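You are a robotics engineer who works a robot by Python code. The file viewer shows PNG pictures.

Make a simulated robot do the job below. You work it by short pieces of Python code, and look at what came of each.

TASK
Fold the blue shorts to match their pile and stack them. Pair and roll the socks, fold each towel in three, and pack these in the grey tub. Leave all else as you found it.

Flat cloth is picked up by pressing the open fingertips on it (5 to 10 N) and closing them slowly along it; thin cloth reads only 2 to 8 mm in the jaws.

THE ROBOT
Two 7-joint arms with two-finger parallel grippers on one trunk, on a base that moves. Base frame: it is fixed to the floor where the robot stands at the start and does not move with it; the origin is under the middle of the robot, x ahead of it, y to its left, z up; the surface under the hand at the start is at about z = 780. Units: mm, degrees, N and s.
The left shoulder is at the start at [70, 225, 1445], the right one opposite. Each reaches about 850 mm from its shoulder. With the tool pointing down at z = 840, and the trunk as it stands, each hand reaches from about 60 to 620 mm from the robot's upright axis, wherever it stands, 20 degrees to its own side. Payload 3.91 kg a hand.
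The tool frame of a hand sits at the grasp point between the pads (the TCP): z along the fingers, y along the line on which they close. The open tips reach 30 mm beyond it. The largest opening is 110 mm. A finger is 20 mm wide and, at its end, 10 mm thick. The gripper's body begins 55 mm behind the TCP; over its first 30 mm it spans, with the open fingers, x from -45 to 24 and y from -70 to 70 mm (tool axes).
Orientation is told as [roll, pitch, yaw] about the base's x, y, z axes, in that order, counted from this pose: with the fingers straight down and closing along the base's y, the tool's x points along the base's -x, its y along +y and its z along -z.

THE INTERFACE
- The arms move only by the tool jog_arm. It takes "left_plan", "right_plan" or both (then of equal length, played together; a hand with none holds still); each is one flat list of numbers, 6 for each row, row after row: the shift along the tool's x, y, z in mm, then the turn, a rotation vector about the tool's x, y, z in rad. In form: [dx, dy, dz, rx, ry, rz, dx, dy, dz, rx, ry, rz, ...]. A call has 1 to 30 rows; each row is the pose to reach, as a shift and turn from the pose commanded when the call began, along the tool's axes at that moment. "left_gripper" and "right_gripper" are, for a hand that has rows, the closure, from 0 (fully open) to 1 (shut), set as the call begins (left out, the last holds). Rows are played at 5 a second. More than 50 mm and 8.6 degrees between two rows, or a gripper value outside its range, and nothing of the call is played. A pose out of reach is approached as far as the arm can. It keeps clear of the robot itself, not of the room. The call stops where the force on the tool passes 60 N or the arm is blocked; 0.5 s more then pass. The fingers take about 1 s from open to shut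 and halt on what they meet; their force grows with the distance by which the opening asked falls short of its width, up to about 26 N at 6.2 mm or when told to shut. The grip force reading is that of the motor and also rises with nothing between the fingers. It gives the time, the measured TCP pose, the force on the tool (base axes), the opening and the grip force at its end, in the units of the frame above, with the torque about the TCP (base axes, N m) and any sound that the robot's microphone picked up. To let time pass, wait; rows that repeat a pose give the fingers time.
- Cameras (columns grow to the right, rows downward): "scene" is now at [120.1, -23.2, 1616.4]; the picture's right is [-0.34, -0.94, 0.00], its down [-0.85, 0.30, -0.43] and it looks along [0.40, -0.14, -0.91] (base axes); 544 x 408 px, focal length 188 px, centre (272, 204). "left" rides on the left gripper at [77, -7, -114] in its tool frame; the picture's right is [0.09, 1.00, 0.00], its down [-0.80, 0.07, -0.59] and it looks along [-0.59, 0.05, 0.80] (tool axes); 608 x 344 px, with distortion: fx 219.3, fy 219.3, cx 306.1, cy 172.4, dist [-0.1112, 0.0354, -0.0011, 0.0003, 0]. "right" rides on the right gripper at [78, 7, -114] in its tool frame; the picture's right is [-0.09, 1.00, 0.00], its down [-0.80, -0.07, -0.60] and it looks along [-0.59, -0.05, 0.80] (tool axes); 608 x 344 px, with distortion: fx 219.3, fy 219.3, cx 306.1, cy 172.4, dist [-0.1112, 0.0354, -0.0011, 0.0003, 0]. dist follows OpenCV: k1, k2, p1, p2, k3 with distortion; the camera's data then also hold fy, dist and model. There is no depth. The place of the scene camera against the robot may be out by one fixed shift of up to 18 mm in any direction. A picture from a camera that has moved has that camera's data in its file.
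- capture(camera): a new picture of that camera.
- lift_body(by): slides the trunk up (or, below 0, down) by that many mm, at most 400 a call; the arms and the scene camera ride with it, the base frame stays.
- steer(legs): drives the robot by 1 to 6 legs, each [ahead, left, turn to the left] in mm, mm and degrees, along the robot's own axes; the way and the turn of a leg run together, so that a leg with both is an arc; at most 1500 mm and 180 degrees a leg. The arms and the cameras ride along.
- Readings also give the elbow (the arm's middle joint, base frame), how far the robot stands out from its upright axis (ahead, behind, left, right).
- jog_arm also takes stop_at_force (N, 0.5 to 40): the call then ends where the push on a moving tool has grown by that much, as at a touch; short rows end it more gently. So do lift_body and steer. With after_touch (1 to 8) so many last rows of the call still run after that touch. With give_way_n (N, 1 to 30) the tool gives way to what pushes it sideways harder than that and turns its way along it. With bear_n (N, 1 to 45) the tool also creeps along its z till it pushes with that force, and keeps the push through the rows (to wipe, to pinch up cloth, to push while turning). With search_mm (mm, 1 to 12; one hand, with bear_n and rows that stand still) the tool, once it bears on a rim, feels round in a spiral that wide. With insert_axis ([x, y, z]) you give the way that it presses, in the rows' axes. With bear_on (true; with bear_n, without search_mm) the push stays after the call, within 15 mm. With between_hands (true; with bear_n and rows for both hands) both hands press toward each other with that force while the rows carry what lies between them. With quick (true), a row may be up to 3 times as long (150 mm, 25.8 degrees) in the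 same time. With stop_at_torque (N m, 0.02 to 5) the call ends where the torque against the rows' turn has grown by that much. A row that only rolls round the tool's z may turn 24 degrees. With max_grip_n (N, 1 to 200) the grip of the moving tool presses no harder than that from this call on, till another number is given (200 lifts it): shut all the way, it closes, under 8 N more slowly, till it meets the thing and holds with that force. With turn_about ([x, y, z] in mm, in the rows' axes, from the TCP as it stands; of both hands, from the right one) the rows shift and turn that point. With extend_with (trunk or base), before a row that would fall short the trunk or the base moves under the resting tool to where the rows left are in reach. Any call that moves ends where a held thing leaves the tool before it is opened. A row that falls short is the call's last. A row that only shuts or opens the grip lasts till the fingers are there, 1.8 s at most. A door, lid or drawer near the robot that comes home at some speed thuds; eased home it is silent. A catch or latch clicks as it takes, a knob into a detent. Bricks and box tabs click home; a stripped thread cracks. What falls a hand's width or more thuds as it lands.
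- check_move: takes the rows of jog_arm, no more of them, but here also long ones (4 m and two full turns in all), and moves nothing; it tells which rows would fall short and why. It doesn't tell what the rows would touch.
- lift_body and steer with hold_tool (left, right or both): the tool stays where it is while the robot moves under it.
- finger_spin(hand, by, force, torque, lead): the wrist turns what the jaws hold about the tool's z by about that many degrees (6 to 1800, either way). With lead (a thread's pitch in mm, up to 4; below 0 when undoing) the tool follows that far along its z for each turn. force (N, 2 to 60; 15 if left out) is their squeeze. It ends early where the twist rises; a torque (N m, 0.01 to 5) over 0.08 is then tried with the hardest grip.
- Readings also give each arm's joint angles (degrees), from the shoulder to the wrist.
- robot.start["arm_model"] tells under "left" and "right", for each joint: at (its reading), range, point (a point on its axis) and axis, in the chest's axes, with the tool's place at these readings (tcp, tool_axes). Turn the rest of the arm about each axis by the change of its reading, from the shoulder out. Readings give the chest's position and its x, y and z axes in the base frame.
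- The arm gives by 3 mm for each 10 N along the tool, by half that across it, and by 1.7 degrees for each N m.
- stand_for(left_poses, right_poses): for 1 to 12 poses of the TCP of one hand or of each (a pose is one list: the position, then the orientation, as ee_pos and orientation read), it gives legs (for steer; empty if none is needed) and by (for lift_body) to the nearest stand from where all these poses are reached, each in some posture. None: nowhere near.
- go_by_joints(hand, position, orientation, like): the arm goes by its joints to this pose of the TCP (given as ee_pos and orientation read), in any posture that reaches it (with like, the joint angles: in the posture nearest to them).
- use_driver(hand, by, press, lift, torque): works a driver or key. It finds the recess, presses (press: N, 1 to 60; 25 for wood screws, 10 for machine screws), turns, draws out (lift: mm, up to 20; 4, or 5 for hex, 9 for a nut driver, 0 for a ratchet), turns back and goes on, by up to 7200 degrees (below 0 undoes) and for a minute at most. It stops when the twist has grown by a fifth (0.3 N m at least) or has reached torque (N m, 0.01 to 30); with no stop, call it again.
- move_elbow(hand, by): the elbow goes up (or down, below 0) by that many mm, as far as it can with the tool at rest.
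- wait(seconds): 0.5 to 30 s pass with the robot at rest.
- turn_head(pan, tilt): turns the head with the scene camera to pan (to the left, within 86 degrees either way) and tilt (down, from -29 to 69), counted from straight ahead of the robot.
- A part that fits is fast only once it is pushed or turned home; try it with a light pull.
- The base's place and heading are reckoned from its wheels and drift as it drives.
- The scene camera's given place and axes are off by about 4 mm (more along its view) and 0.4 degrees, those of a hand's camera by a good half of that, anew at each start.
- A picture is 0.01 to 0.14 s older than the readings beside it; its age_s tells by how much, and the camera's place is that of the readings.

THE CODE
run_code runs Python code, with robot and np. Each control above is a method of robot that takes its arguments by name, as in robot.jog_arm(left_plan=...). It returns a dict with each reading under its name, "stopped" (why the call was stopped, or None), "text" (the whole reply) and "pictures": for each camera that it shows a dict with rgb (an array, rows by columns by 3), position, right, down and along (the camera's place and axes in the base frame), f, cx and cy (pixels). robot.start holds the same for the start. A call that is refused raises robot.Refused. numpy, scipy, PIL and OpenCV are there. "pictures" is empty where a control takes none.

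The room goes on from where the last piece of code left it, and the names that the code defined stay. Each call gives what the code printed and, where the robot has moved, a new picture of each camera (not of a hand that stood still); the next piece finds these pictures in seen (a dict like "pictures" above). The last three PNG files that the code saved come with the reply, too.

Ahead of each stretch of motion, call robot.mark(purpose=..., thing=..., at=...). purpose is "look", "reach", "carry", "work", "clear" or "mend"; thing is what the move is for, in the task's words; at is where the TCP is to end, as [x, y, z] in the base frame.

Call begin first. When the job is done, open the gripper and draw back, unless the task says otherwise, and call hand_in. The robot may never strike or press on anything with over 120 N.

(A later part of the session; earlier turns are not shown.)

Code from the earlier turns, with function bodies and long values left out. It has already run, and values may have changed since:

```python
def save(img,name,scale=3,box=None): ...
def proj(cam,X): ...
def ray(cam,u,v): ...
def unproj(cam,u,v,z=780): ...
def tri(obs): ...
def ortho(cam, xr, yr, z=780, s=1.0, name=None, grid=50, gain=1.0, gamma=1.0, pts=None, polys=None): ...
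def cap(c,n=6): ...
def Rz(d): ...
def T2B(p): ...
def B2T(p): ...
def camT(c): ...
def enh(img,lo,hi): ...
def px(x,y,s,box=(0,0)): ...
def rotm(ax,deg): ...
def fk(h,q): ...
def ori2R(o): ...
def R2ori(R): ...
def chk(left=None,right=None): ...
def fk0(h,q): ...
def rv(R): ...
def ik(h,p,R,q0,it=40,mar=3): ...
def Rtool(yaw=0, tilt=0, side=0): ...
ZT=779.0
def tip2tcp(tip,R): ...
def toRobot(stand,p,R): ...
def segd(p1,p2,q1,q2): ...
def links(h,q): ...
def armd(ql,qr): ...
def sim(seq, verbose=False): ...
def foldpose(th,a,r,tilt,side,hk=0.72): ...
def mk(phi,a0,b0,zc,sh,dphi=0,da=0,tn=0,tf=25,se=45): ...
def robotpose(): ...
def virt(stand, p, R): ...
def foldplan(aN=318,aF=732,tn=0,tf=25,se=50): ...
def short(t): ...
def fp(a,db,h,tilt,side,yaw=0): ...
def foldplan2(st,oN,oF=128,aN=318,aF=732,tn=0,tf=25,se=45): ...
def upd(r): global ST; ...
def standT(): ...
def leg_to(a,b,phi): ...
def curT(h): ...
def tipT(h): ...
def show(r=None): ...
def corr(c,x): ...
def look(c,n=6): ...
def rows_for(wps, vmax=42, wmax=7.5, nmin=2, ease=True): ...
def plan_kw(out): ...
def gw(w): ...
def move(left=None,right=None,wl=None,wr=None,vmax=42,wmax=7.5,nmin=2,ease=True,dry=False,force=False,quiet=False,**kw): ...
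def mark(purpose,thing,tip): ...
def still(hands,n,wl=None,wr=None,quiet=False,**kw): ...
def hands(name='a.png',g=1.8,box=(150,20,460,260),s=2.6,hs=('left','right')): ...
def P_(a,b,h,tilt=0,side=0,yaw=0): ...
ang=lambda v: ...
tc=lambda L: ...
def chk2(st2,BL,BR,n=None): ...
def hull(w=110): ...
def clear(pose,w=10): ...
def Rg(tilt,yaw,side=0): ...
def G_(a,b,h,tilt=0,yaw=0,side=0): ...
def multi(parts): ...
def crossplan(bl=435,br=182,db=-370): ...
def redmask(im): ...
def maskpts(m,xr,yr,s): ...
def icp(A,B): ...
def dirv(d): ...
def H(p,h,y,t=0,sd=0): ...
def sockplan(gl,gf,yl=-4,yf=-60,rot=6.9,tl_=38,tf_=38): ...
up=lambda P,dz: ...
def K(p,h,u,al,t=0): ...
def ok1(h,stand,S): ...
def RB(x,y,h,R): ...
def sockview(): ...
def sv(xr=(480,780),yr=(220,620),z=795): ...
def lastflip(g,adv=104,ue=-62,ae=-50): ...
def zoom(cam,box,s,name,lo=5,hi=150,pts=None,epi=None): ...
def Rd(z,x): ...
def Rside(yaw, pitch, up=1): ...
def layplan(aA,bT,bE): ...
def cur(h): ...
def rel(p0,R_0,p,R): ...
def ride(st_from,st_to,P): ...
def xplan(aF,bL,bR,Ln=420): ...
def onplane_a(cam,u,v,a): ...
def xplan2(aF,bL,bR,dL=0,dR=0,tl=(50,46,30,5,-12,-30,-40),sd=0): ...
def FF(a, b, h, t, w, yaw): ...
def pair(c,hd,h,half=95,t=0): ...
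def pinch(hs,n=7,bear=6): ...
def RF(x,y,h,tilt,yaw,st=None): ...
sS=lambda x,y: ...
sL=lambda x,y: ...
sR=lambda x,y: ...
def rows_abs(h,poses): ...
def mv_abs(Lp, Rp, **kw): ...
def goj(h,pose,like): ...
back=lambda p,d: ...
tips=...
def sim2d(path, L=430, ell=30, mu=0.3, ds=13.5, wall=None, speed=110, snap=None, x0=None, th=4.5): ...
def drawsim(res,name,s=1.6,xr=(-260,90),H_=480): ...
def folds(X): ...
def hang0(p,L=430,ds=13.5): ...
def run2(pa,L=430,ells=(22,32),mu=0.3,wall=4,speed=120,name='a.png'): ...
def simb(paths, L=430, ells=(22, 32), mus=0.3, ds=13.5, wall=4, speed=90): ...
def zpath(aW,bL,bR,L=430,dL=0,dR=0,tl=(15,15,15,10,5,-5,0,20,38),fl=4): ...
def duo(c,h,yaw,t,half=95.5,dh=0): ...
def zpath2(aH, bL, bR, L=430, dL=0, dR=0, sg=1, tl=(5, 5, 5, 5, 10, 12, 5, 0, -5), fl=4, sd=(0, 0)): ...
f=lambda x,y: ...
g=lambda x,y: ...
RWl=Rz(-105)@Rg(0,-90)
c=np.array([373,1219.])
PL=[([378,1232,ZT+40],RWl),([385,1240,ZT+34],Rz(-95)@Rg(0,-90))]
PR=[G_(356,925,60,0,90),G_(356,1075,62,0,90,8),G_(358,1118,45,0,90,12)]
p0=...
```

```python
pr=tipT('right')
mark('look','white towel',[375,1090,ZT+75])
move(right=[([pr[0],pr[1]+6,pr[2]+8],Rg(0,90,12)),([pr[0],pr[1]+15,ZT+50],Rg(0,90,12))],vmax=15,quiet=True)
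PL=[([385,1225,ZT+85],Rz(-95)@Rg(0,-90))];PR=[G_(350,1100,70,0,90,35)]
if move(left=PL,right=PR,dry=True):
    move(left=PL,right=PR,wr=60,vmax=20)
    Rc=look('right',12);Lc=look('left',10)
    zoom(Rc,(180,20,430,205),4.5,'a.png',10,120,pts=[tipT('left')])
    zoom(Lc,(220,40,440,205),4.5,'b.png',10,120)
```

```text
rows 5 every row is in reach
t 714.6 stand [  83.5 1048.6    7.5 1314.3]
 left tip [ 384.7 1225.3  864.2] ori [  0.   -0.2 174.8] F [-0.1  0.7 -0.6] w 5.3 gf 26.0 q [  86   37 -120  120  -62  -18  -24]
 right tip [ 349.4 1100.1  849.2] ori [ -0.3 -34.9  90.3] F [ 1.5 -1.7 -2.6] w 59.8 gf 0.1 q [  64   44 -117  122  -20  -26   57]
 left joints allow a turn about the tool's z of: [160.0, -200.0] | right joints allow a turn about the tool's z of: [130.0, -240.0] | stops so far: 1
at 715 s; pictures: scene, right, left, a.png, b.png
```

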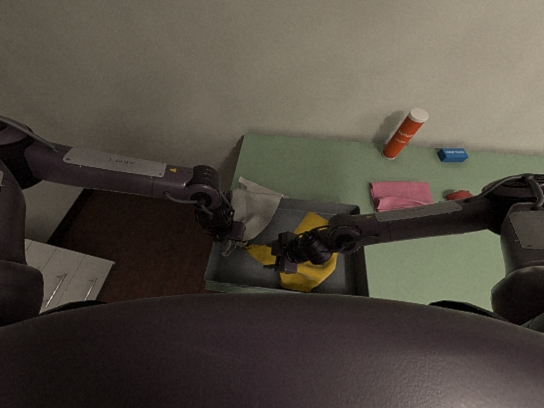

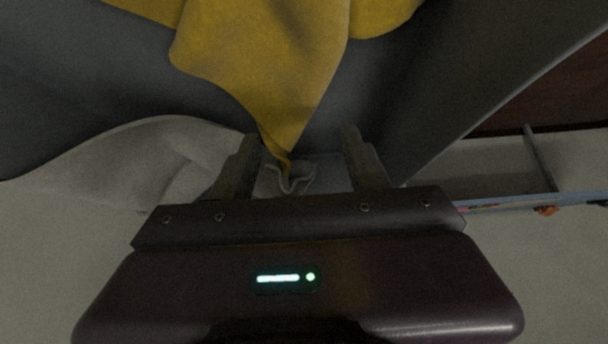

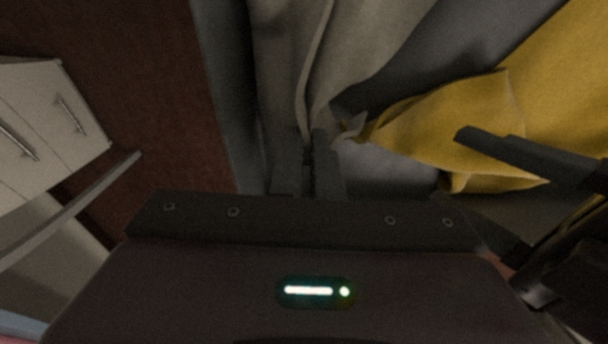

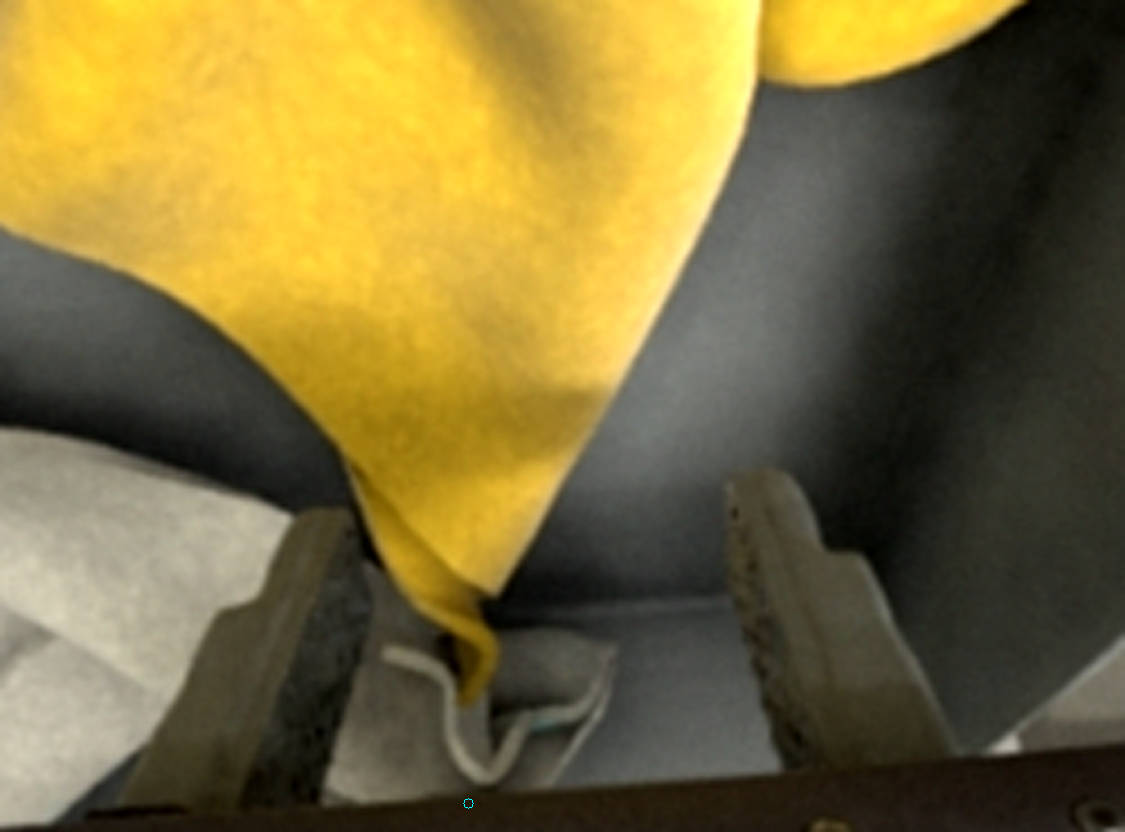

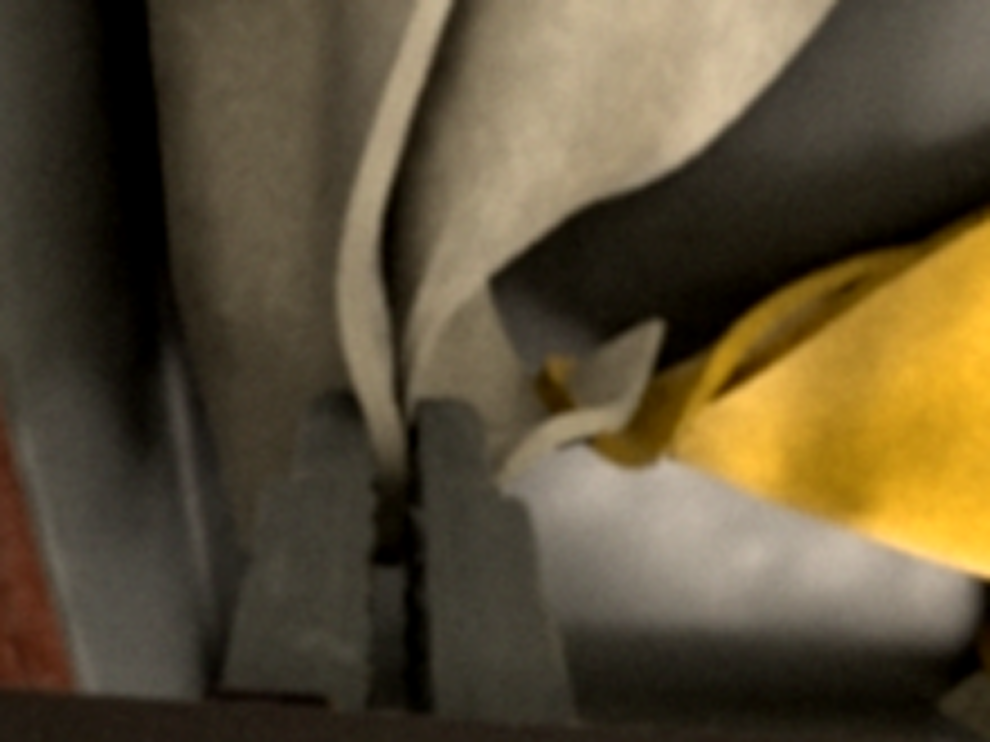

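```python
PR=[G_(372,1118,140,0,90,35)]
if move(right=PR,dry=True):
    mark('look','white towel',PR[-1][0])
    move(right=PR,vmax=25,quiet=True)
    Rc=look('right',24)
    u=proj(Rc,tipT('left'));print(u)
    zoom(Rc,(int(u[0])-55,int(u[1])-65,int(u[0])+55,int(u[1])+35),9,'a.png',10,110)
```

```text
rows 3 every row is in reach
[297.37208849 141.20926432]
at 716 s; pictures: scene, right, a.png
```

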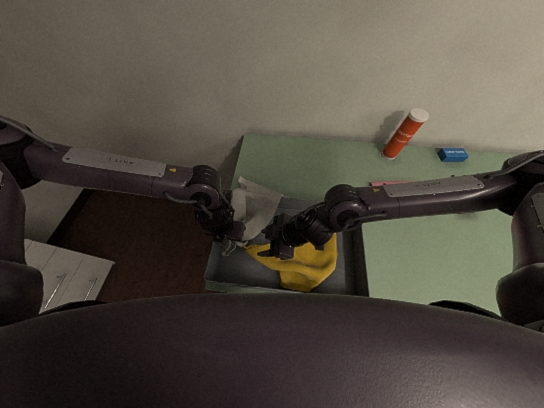

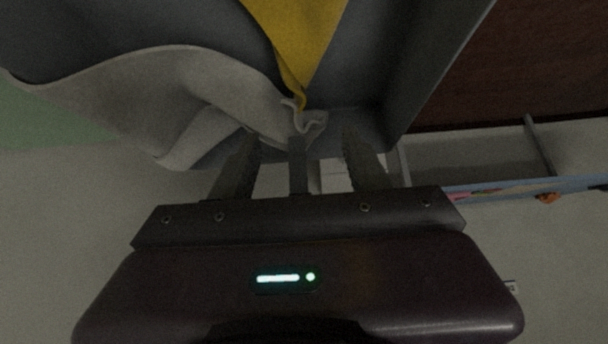

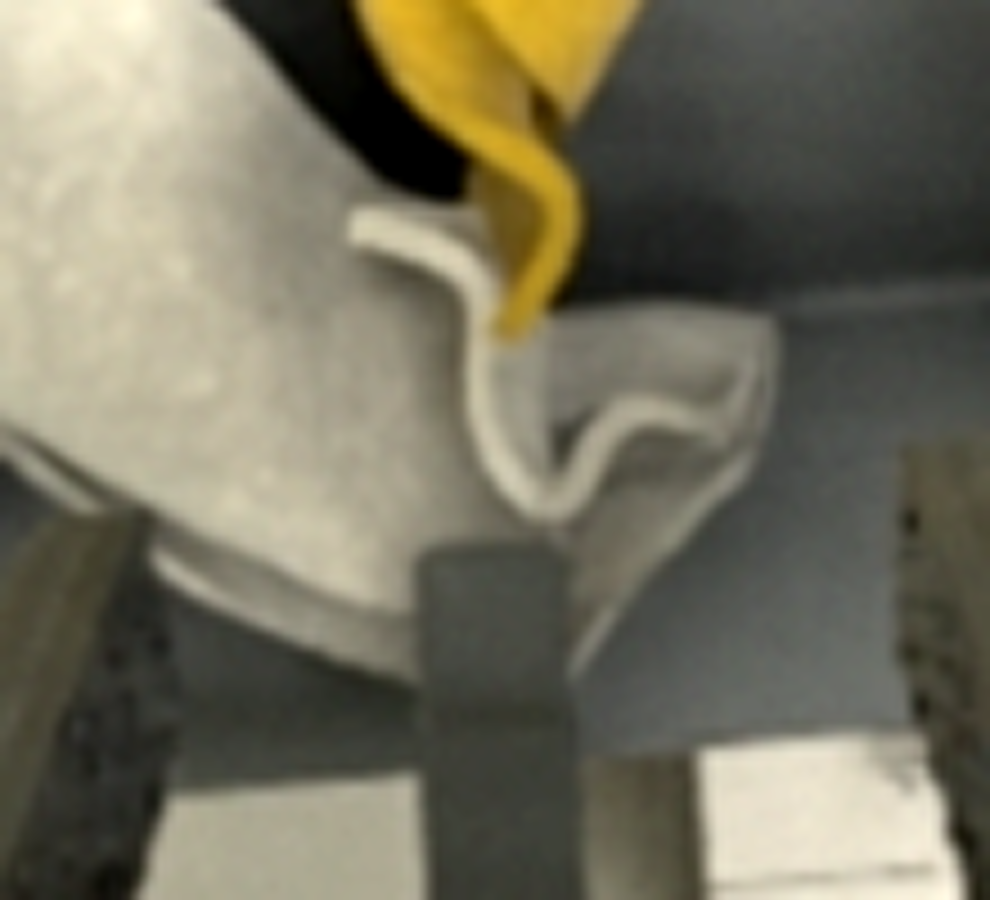

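```python
S=look('scene',10);Lc=look('left',10)
zoom(Rc,(200,0,400,150),5,'a.png',10,120)
zoom(Lc,(290,50,520,205),4.5,'b.png',10,140)
ortho(S,(280,480),(1000,1280),810,4,'c.png',20,1.8)
print(tri([(Rc,281.5,101.5),(Lc,367,111.5)]))
print(Rc['position'],Lc['position'])
```

```text
(array([ 396.42397729, 1175.74037311,  836.78810215]), [array([-0.3, -0.1]), array([-0.2,  0.4])])
[362.83610223 969.57210199 994.91625893] [ 462.70446595 1225.21282526 1007.6       ]
at 716 s; pictures: a.png, b.png, c.png
```

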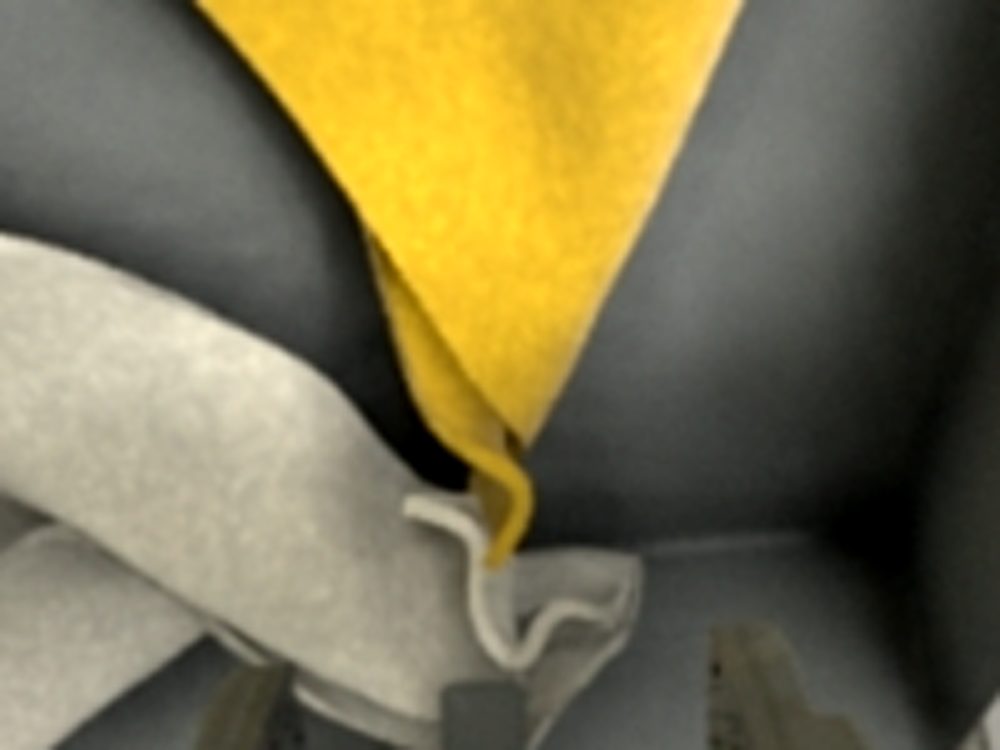

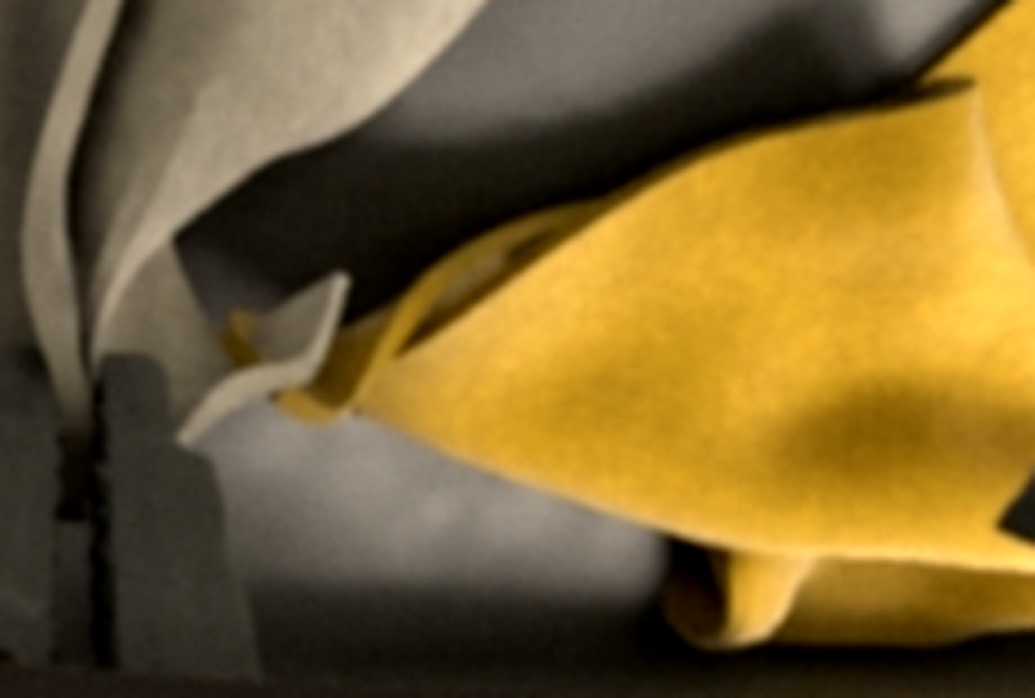

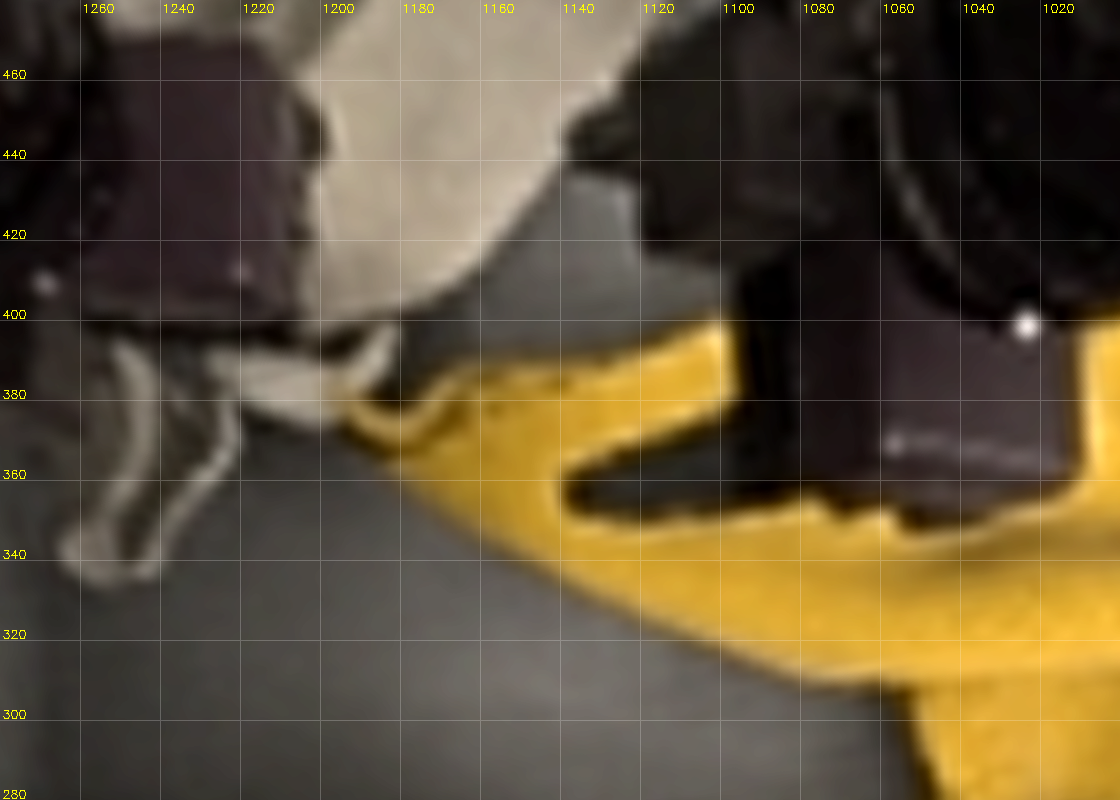

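```python
PR=[G_(371,1135,60,0,90,30),G_(370,1163,16,0,90,30)]
if move(right=PR,dry=True):
    mark('reach','yellow towel',PR[-1][0])
    move(right=PR,wr=54,vmax=22,quiet=True)
    still(['right'],6,wr=0,max_grip_n=200)
    Lc=look('left',8)
    zoom(Lc,(250,50,480,205),4.5,'b.png',10,140)
```

```text
rows 5 every row is in reach
t 720.7 stand [  83.5 1048.6    7.5 1313.5]
 left tip [ 384.7 1225.   864. ] ori [ 1.000e-01 -2.000e-01  1.748e+02] F [ 2.2  1.3 -1. ] w 5.3 gf 26.2 q [  86   37 -120  120  -63  -18  -23]
 right tip [ 369.9 1163.1  795.2] ori [  0.2 -30.   89.9] F [ 1.3  1.8 -0.2] w 7.7 gf 20.1 q [  62   25 -115  104  -25  -26   66]
 right joints allow a turn about the tool's z of: [200.0, -260.0] | stops so far: 1
at 721 s; pictures: scene, right, b.png
```

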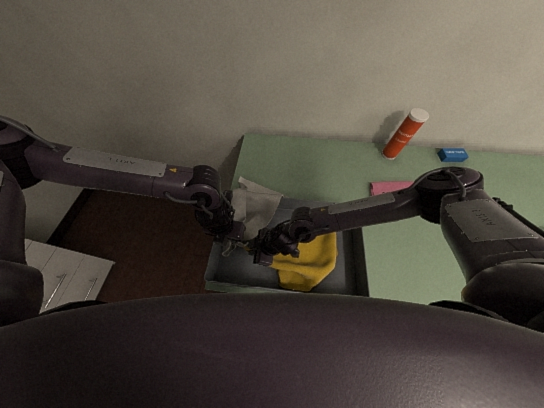

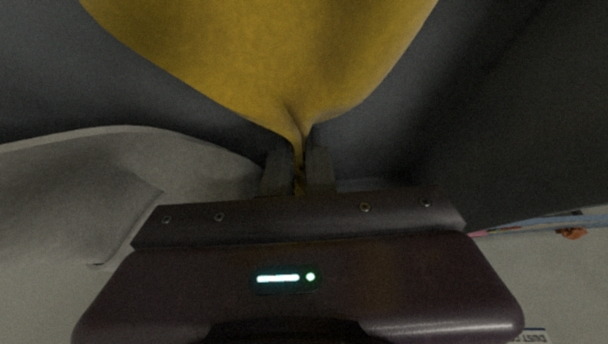

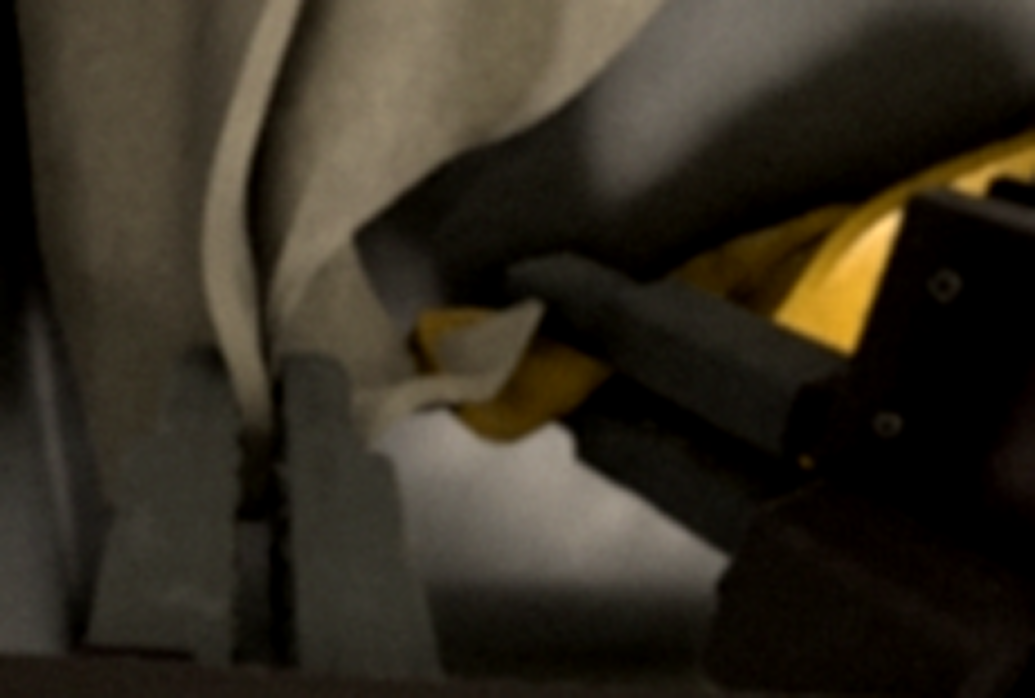

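```python
mark('mend','white towel',[372,1115,ZT+30])
still(['left'],3,wl=0,max_grip_n=3)
move(right=[G_(372,1115,30,0,90,26)],vmax=5,stop_at_force=12)
Lc=look('left',8)
zoom(Lc,(250,30,520,205),4,'b.png',10,140)
```

```text
t 721.5 stand [  83.5 1048.6    7.5 1313.5]
 left tip [ 384.4 1224.8  863.6] ori [1.000e-01 1.000e-01 1.748e+02] F [-1.6 -0.  -0.9] w 6.8 gf 3.7 q [  86   37 -120  120  -62  -19  -23]
 right tip [ 369.8 1163.1  795.2] ori [  0.2 -30.   90. ] F [ 1.3  1.7 -0.3] w 7.7 gf 20.2 q [  62   25 -115  104  -25  -26   66]
 left joints allow a turn about the tool's z of: [160.0, -200.0] | stops so far: 1
t 724.0 stand [  83.5 1048.6    7.5 1313.5] STOPPED: stopped in row 11 (left hand): the held thing left the tool; the commanded pose is now the measured one
 left tip [ 384.9 1225.2  864.2] ori [ 1.000e-01 -1.000e-01  1.748e+02] F [ 1.9 -2.3 -2.1] w 0.0 gf 0.0 q [  86   38 -120  120  -62  -18  -24]
 right tip [ 371.8 1115.8  808.7] ori [ -0.1 -26.   89.9] F [ 2.9  2.7 -0.7] w 7.5 gf 19.6 q [  64   31 -115  111  -31  -27   68]
 right joints allow a turn about the tool's z of: [190.0, -260.0] | stops so far: 1 | stopped in row 11 (left hand): the held thing left the tool; the commanded pose is now the measured one
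at 724 s; pictures: scene, right, left, b.png
```

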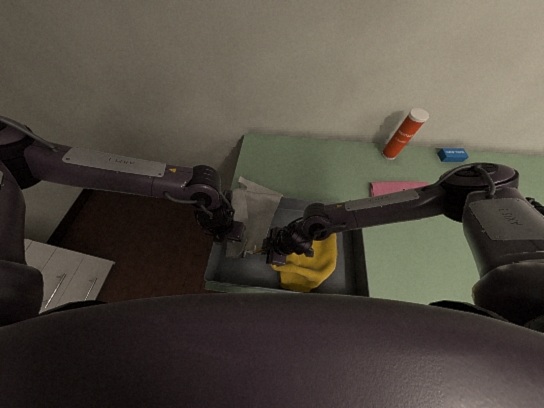

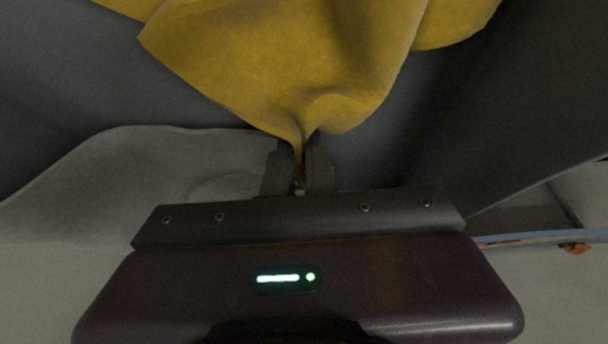

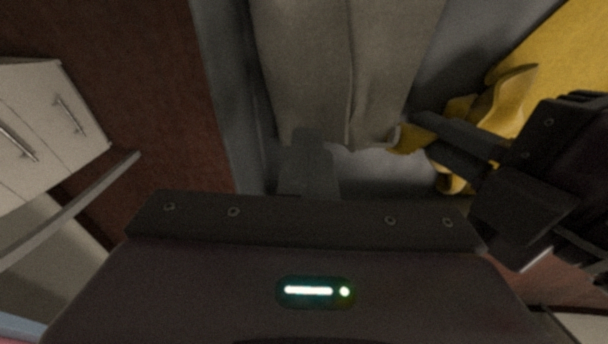

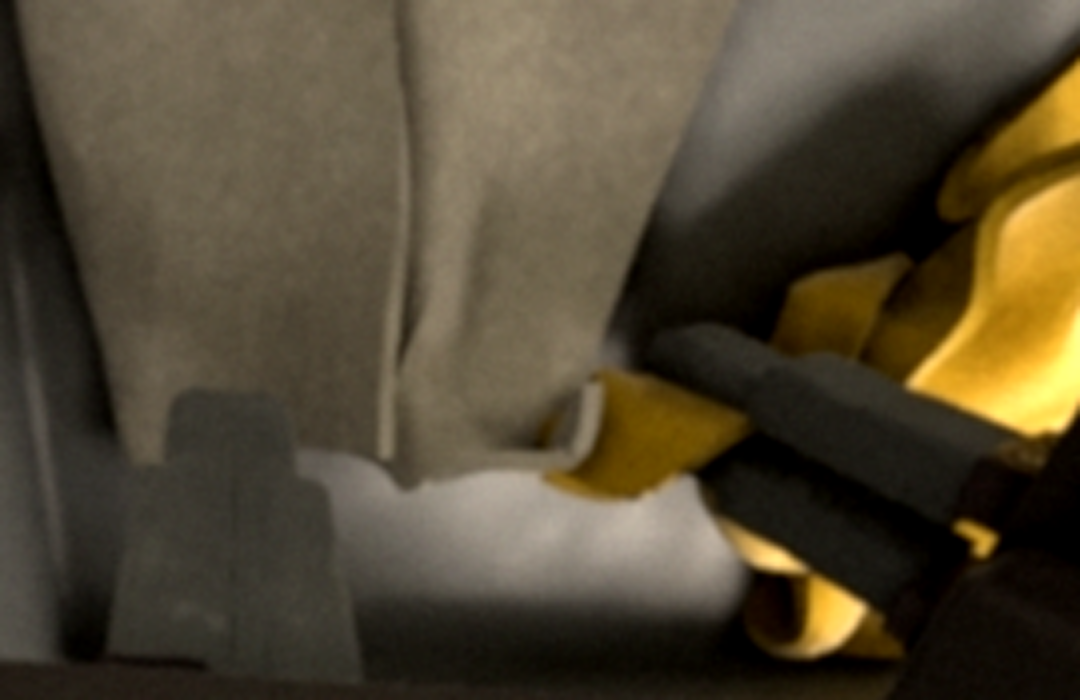

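```python
Lc=look('left',30);S=look('scene',20);Rc=look('right',16)
zoom(Lc,(320,70,420,170),10,'a.png',25,110)
ortho(S,(300,560),(1080,1300),795,4,'b.png',20,1.9)
zoom(Rc,(140,110,320,205),6,'c.png',15,110)
for nm,(u,v) in dict(W4=(346,144),pl=(352,151),e=(351,90),e2=(349,40),hem=(330,143),fold=(283,146)).items(): print(nm,[np.round(unproj(Lc,u,v,z)).tolist() for z in (790,800,812)])
```

```text
W4 [[340.0, 1180.0, 790.0], [346.0, 1182.0, 800.0], [353.0, 1184.0, 812.0]]
pl [[331.0, 1172.0, 790.0], [337.0, 1174.0, 800.0], [344.0, 1177.0, 812.0]]
e [[401.0, 1181.0, 790.0], [404.0, 1183.0, 800.0], [407.0, 1185.0, 812.0]]
e2 [[445.0, 1187.0, 790.0], [446.0, 1189.0, 800.0], [447.0, 1191.0, 812.0]]
hem [[342.0, 1198.0, 790.0], [347.0, 1199.0, 800.0], [354.0, 1201.0, 812.0]]
fold [[338.0, 1251.0, 790.0], [344.0, 1250.0, 800.0], [351.0, 1249.0, 812.0]]
at 724 s; pictures: a.png, b.png, c.png
```

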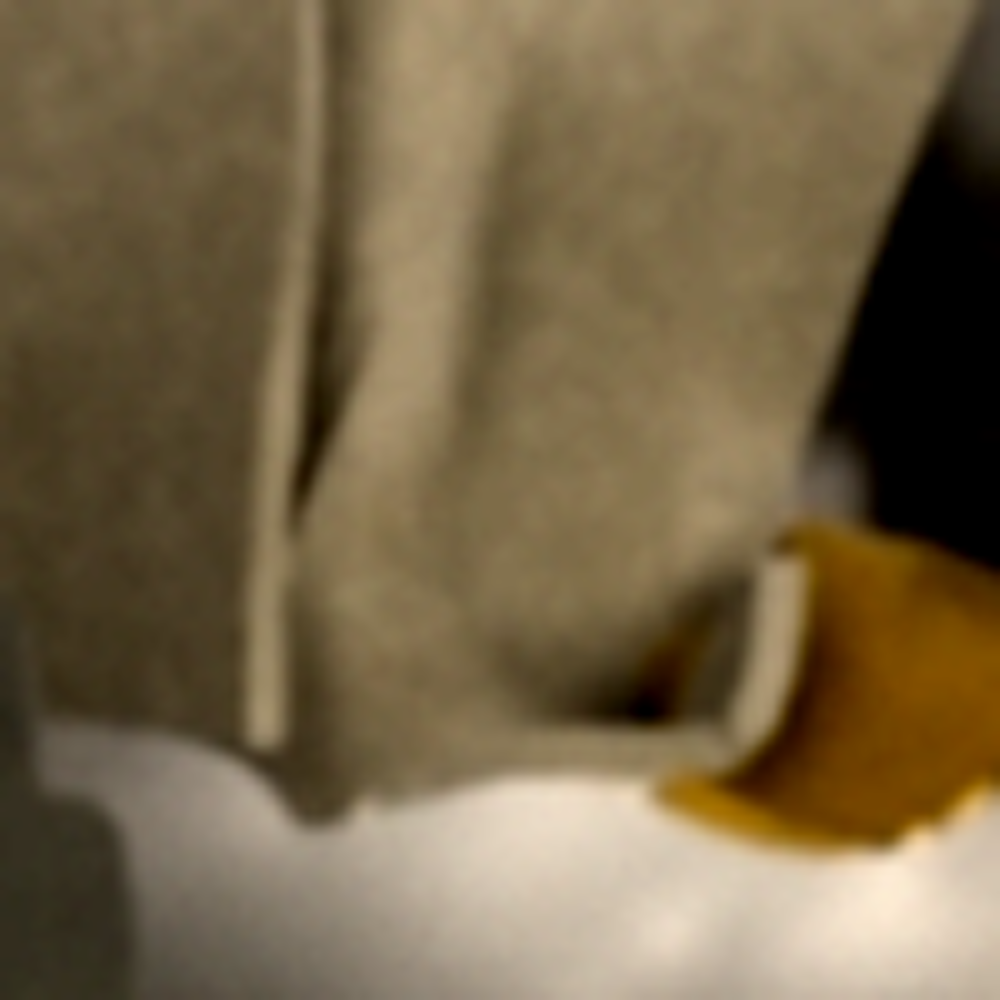

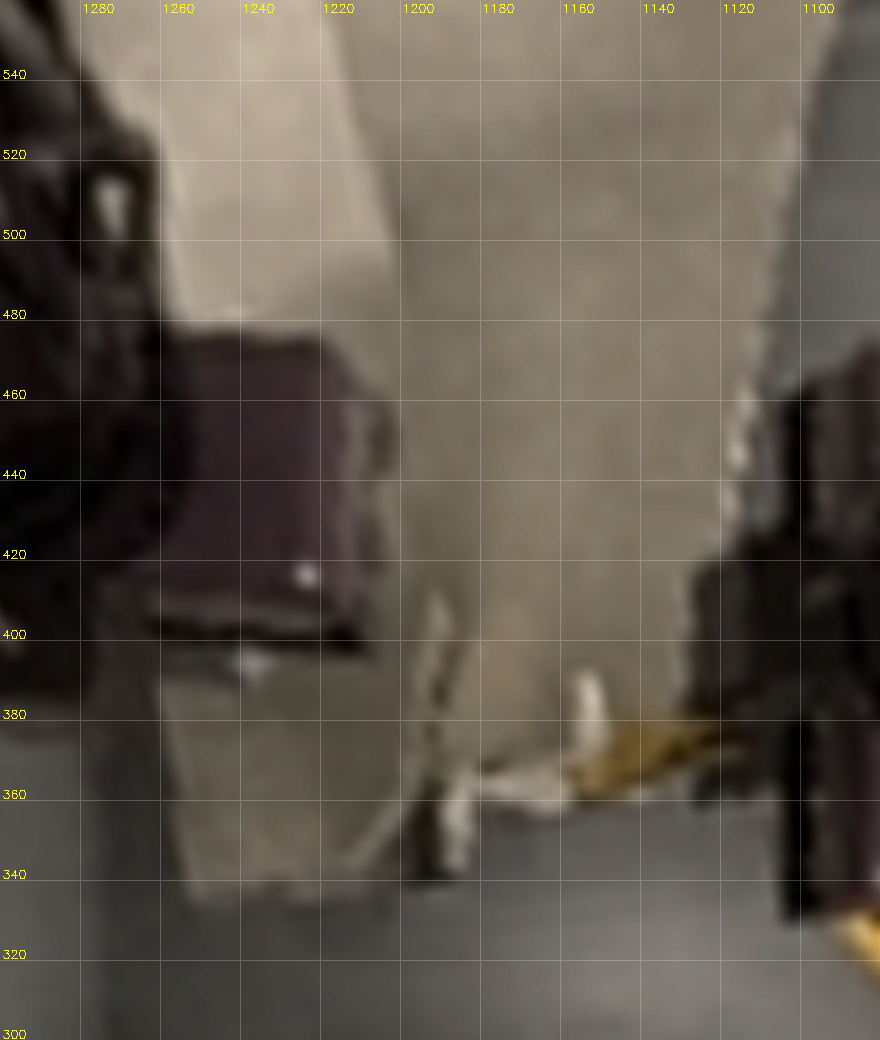

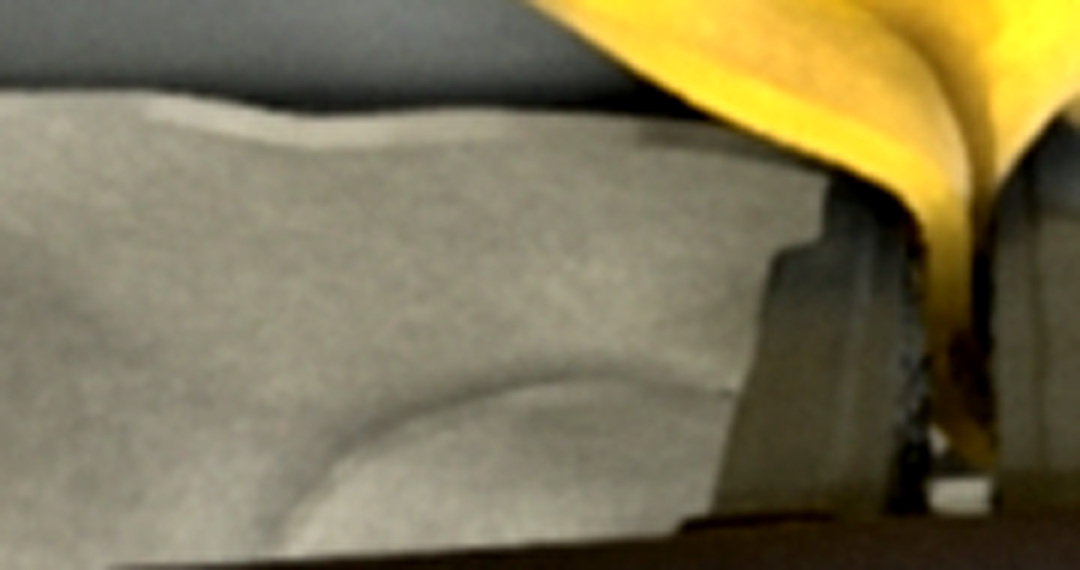

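```python
def onb(cam,u,v,b):
    d=ray(cam,u,v);t=(b-cam['position'][1])/d[1];return cam['position']+t*d
for x,y in ((280,545),(400,420),(500,388),(600,374),(735,392)):
    print([np.round(onb(Rc,140+x/6-0.5,110+y/6-0.5,b)).tolist() for b in (1176,1186,1196)])
print(Rc['position'])
zoom(Lc,(290,0,420,170),6,'a.png',30,100)
print('corner',tri([(Lc,346,144),(S,*proj(S,[362,1196,795]))]))
```

```text
[[498.0, 1176.0, 826.0], [504.0, 1186.0, 821.0], [511.0, 1196.0, 817.0]]
[[479.0, 1176.0, 803.0], [485.0, 1186.0, 798.0], [491.0, 1196.0, 793.0]]
[[461.0, 1176.0, 799.0], [466.0, 1186.0, 793.0], [471.0, 1196.0, 787.0]]
[[443.0, 1176.0, 797.0], [447.0, 1186.0, 792.0], [451.0, 1196.0, 786.0]]
[[418.0, 1176.0, 803.0], [421.0, 1186.0, 798.0], [424.0, 1196.0, 792.0]]
[361.86644224 981.77506208 907.26908813]
corner (array([ 357.06135665, 1188.65736317,  822.08787046]), [array([-2.4,  1.1]), array([ 0.7, -0.2])])
at 724 s; pictures: a.png
```

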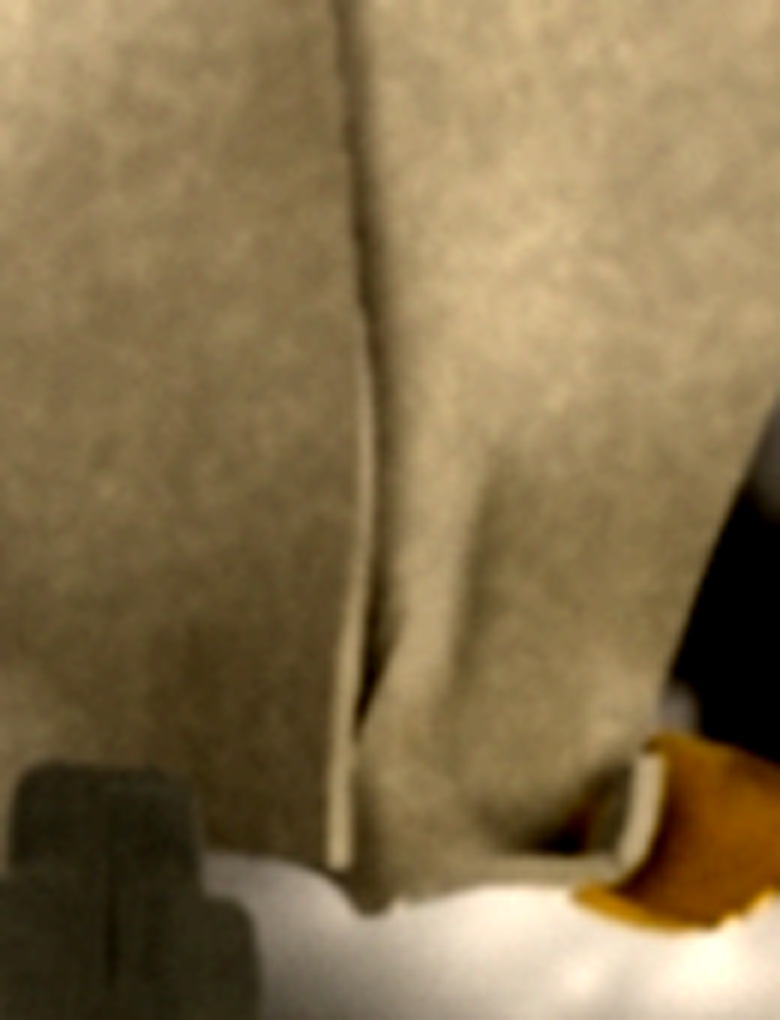

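```python
RWl=Rz(-88)@Rg(0,-90);c=np.array([410,1195.])
PL=[([*c,ZT+48],RWl)];PR=[G_(372,1116,30,0,90,37)]
if move(left=PL,right=PR,dry=True):
    mark('mend','white towel',[*c,ZT+14])
    move(left=PL,right=PR,wl=26,vmax=18,quiet=True)
    Lc=look('left',16)
    zoom(Lc,(230,50,400,205),6,'a.png',20,110,pts=tips((np.array([*c,ZT+22]),RWl),26))
```

```text
rows 3 every row is in reach
at 726 s; pictures: scene, right, left, a.png
```

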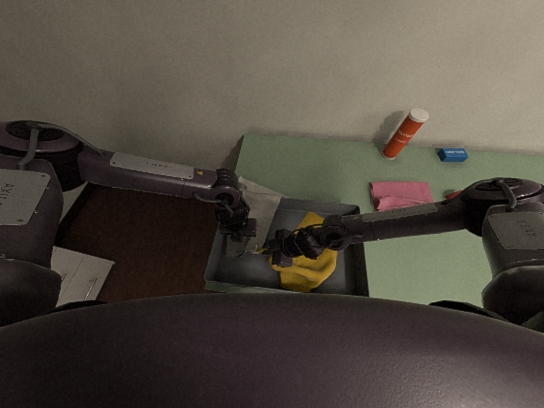

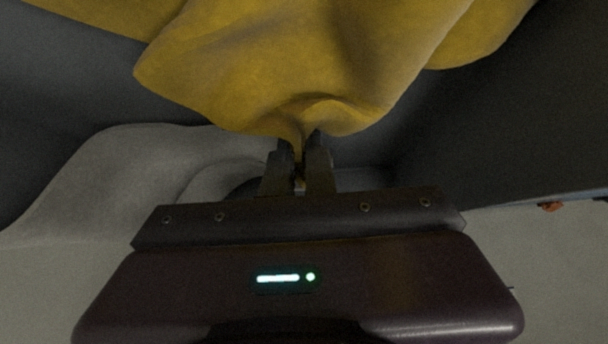

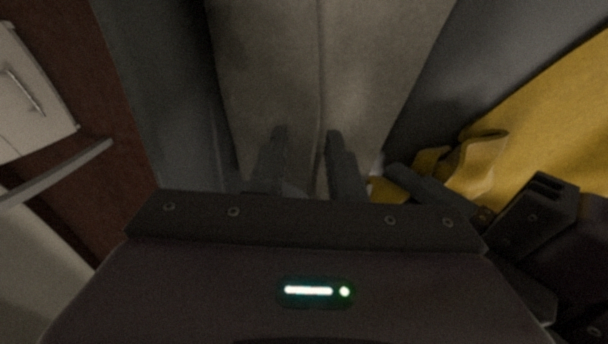

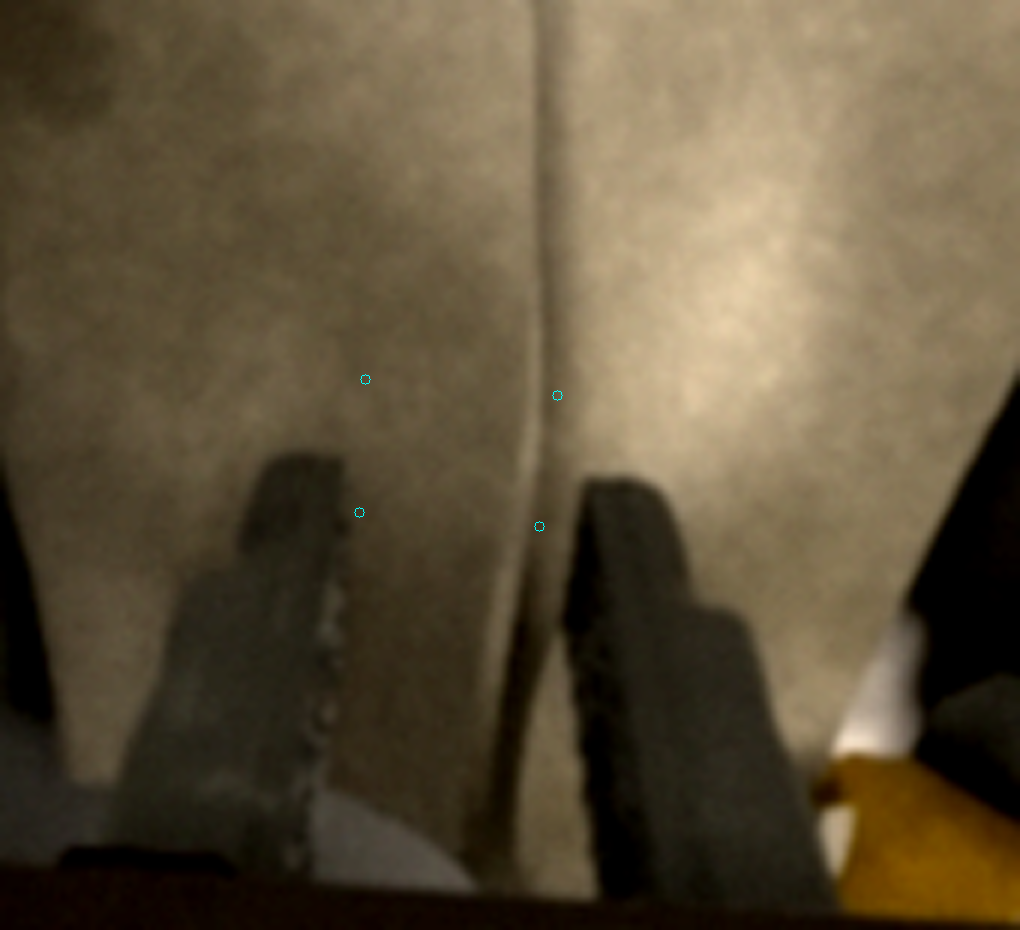

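```python
c=np.array([405,1194.5])
move(left=[([*c,ZT+14],RWl)],vmax=12,stop_at_force=8)
still(['left'],7,wl=0,max_grip_n=10)
move(left=[([c[0],c[1]+18,ZT+55],RWl)],vmax=10,stop_at_force=8)
Lc=look('left',12);Rc=look('right',12)
zoom(Lc,(230,50,430,205),5,'a.png',20,110)
zoom(Rc,(130,90,330,205),5,'b.png',10,100)
```

```text
t 727.7 stand [  83.5 1048.6    7.5 1313.5]
 left tip [ 406.2 1194.6  793.6] ori [ 1.000e-01 -1.000e-01 -1.781e+02] F [-0.5  1.5 -0.6] w 26.2 gf 0.0 q [  76   28 -120  105  -57  -21  -22]
 right tip [ 372.5 1115.3  809.1] ori [ -0.  -37.3  90. ] F [ 2.2 -0.1 -1. ] w 7.5 gf 19.3 q [  61   39 -118  111  -14  -19   54]
 left joints allow a turn about the tool's z of: [160.0, -210.0] | stops so far: 1
t 730.6 stand [  83.5 1048.6    7.5 1313.5]
 left tip [ 405.1 1194.4  792.9] ori [-1.000e-01  2.000e-01 -1.781e+02] F [-0.   0.5  0.8] w 0.0 gf 20.8 q [  76   28 -120  105  -56  -21  -21]
 right tip [ 372.5 1115.3  809.1] ori [ -0.  -37.3  90. ] F [ 2.2 -0.1 -1. ] w 7.5 gf 19.8 q [  61   39 -118  111  -14  -19   54]
 left joints allow a turn about the tool's z of: [160.0, -210.0] | stops so far: 1
t 731.7 stand [  83.5 1048.6    7.5 1313.5] STOPPED: stopped in row 3 (left hand): the held thing left the tool; the commanded pose is now the measured one
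 left tip [ 405.1 1201.5  807.9] ori [   0.     0.2 -178.1] F [ 2.  -0.1 -4.2] w 0.0 gf 20.6 q [  78   30 -120  108  -58  -21  -21]
 right tip [ 372.5 1115.3  809.1] ori [ -0.  -37.3  90. ] F [ 2.3  0.  -0.9] w 7.5 gf 19.7 q [  61   39 -118  111  -14  -19   54]
 left joints allow a turn about the tool's z of: [160.0, -210.0] | stops so far: 1 | stopped in row 3 (left hand): the held thing left the tool; the commanded pose is now the measured one
at 732 s; pictures: scene, left, a.png, b.png
```

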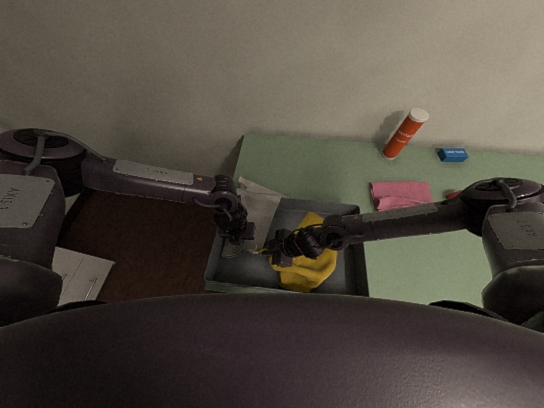

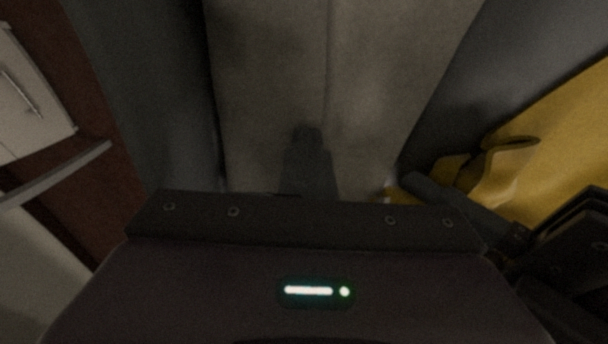

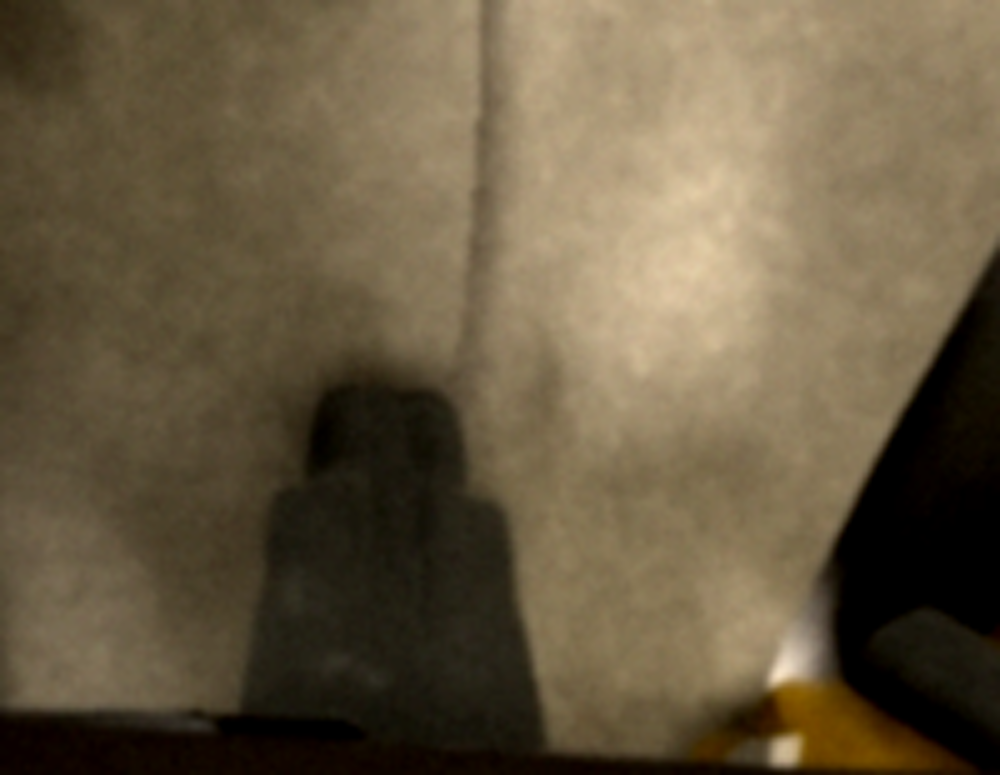

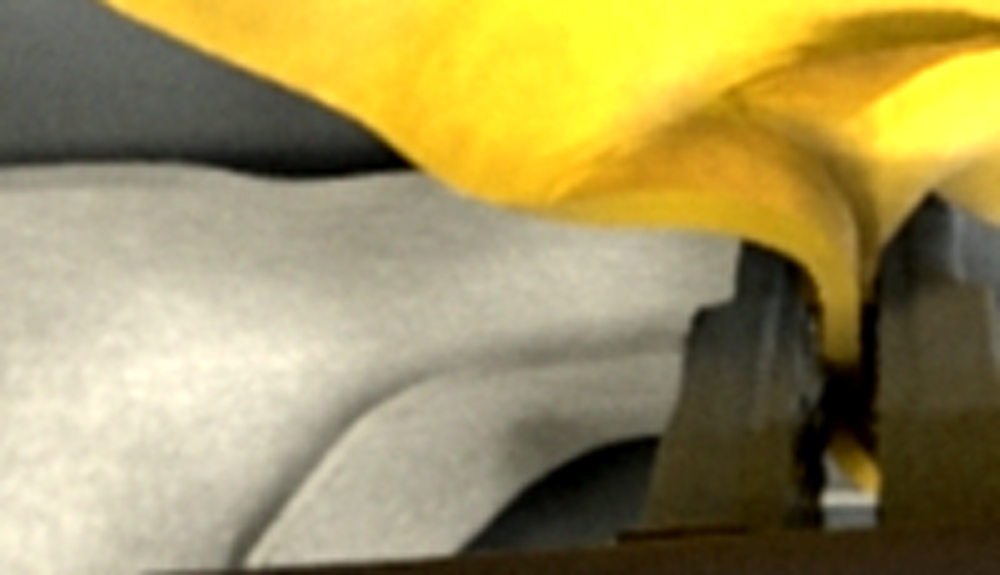

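```python
RWl=Rz(-45)@Rg(0,-90)
mark('mend','white towel',[356,1236,ZT+12])
move(left=[([400,1205,ZT+55],Rz(-80)@Rg(0,-90)),([357,1234,ZT+50],Rz(-60)@Rg(0,-90))],vmax=20,quiet=True)
Lc=look('left',12)
zoom(Lc,(230,30,480,205),4.5,'a.png',20,120,pts=[[357,1234,795]])
print(tipT('left'))
```

```text
[ 356.56738396 1234.39444695  829.00022846]
at 733 s; pictures: scene, left, a.png
```

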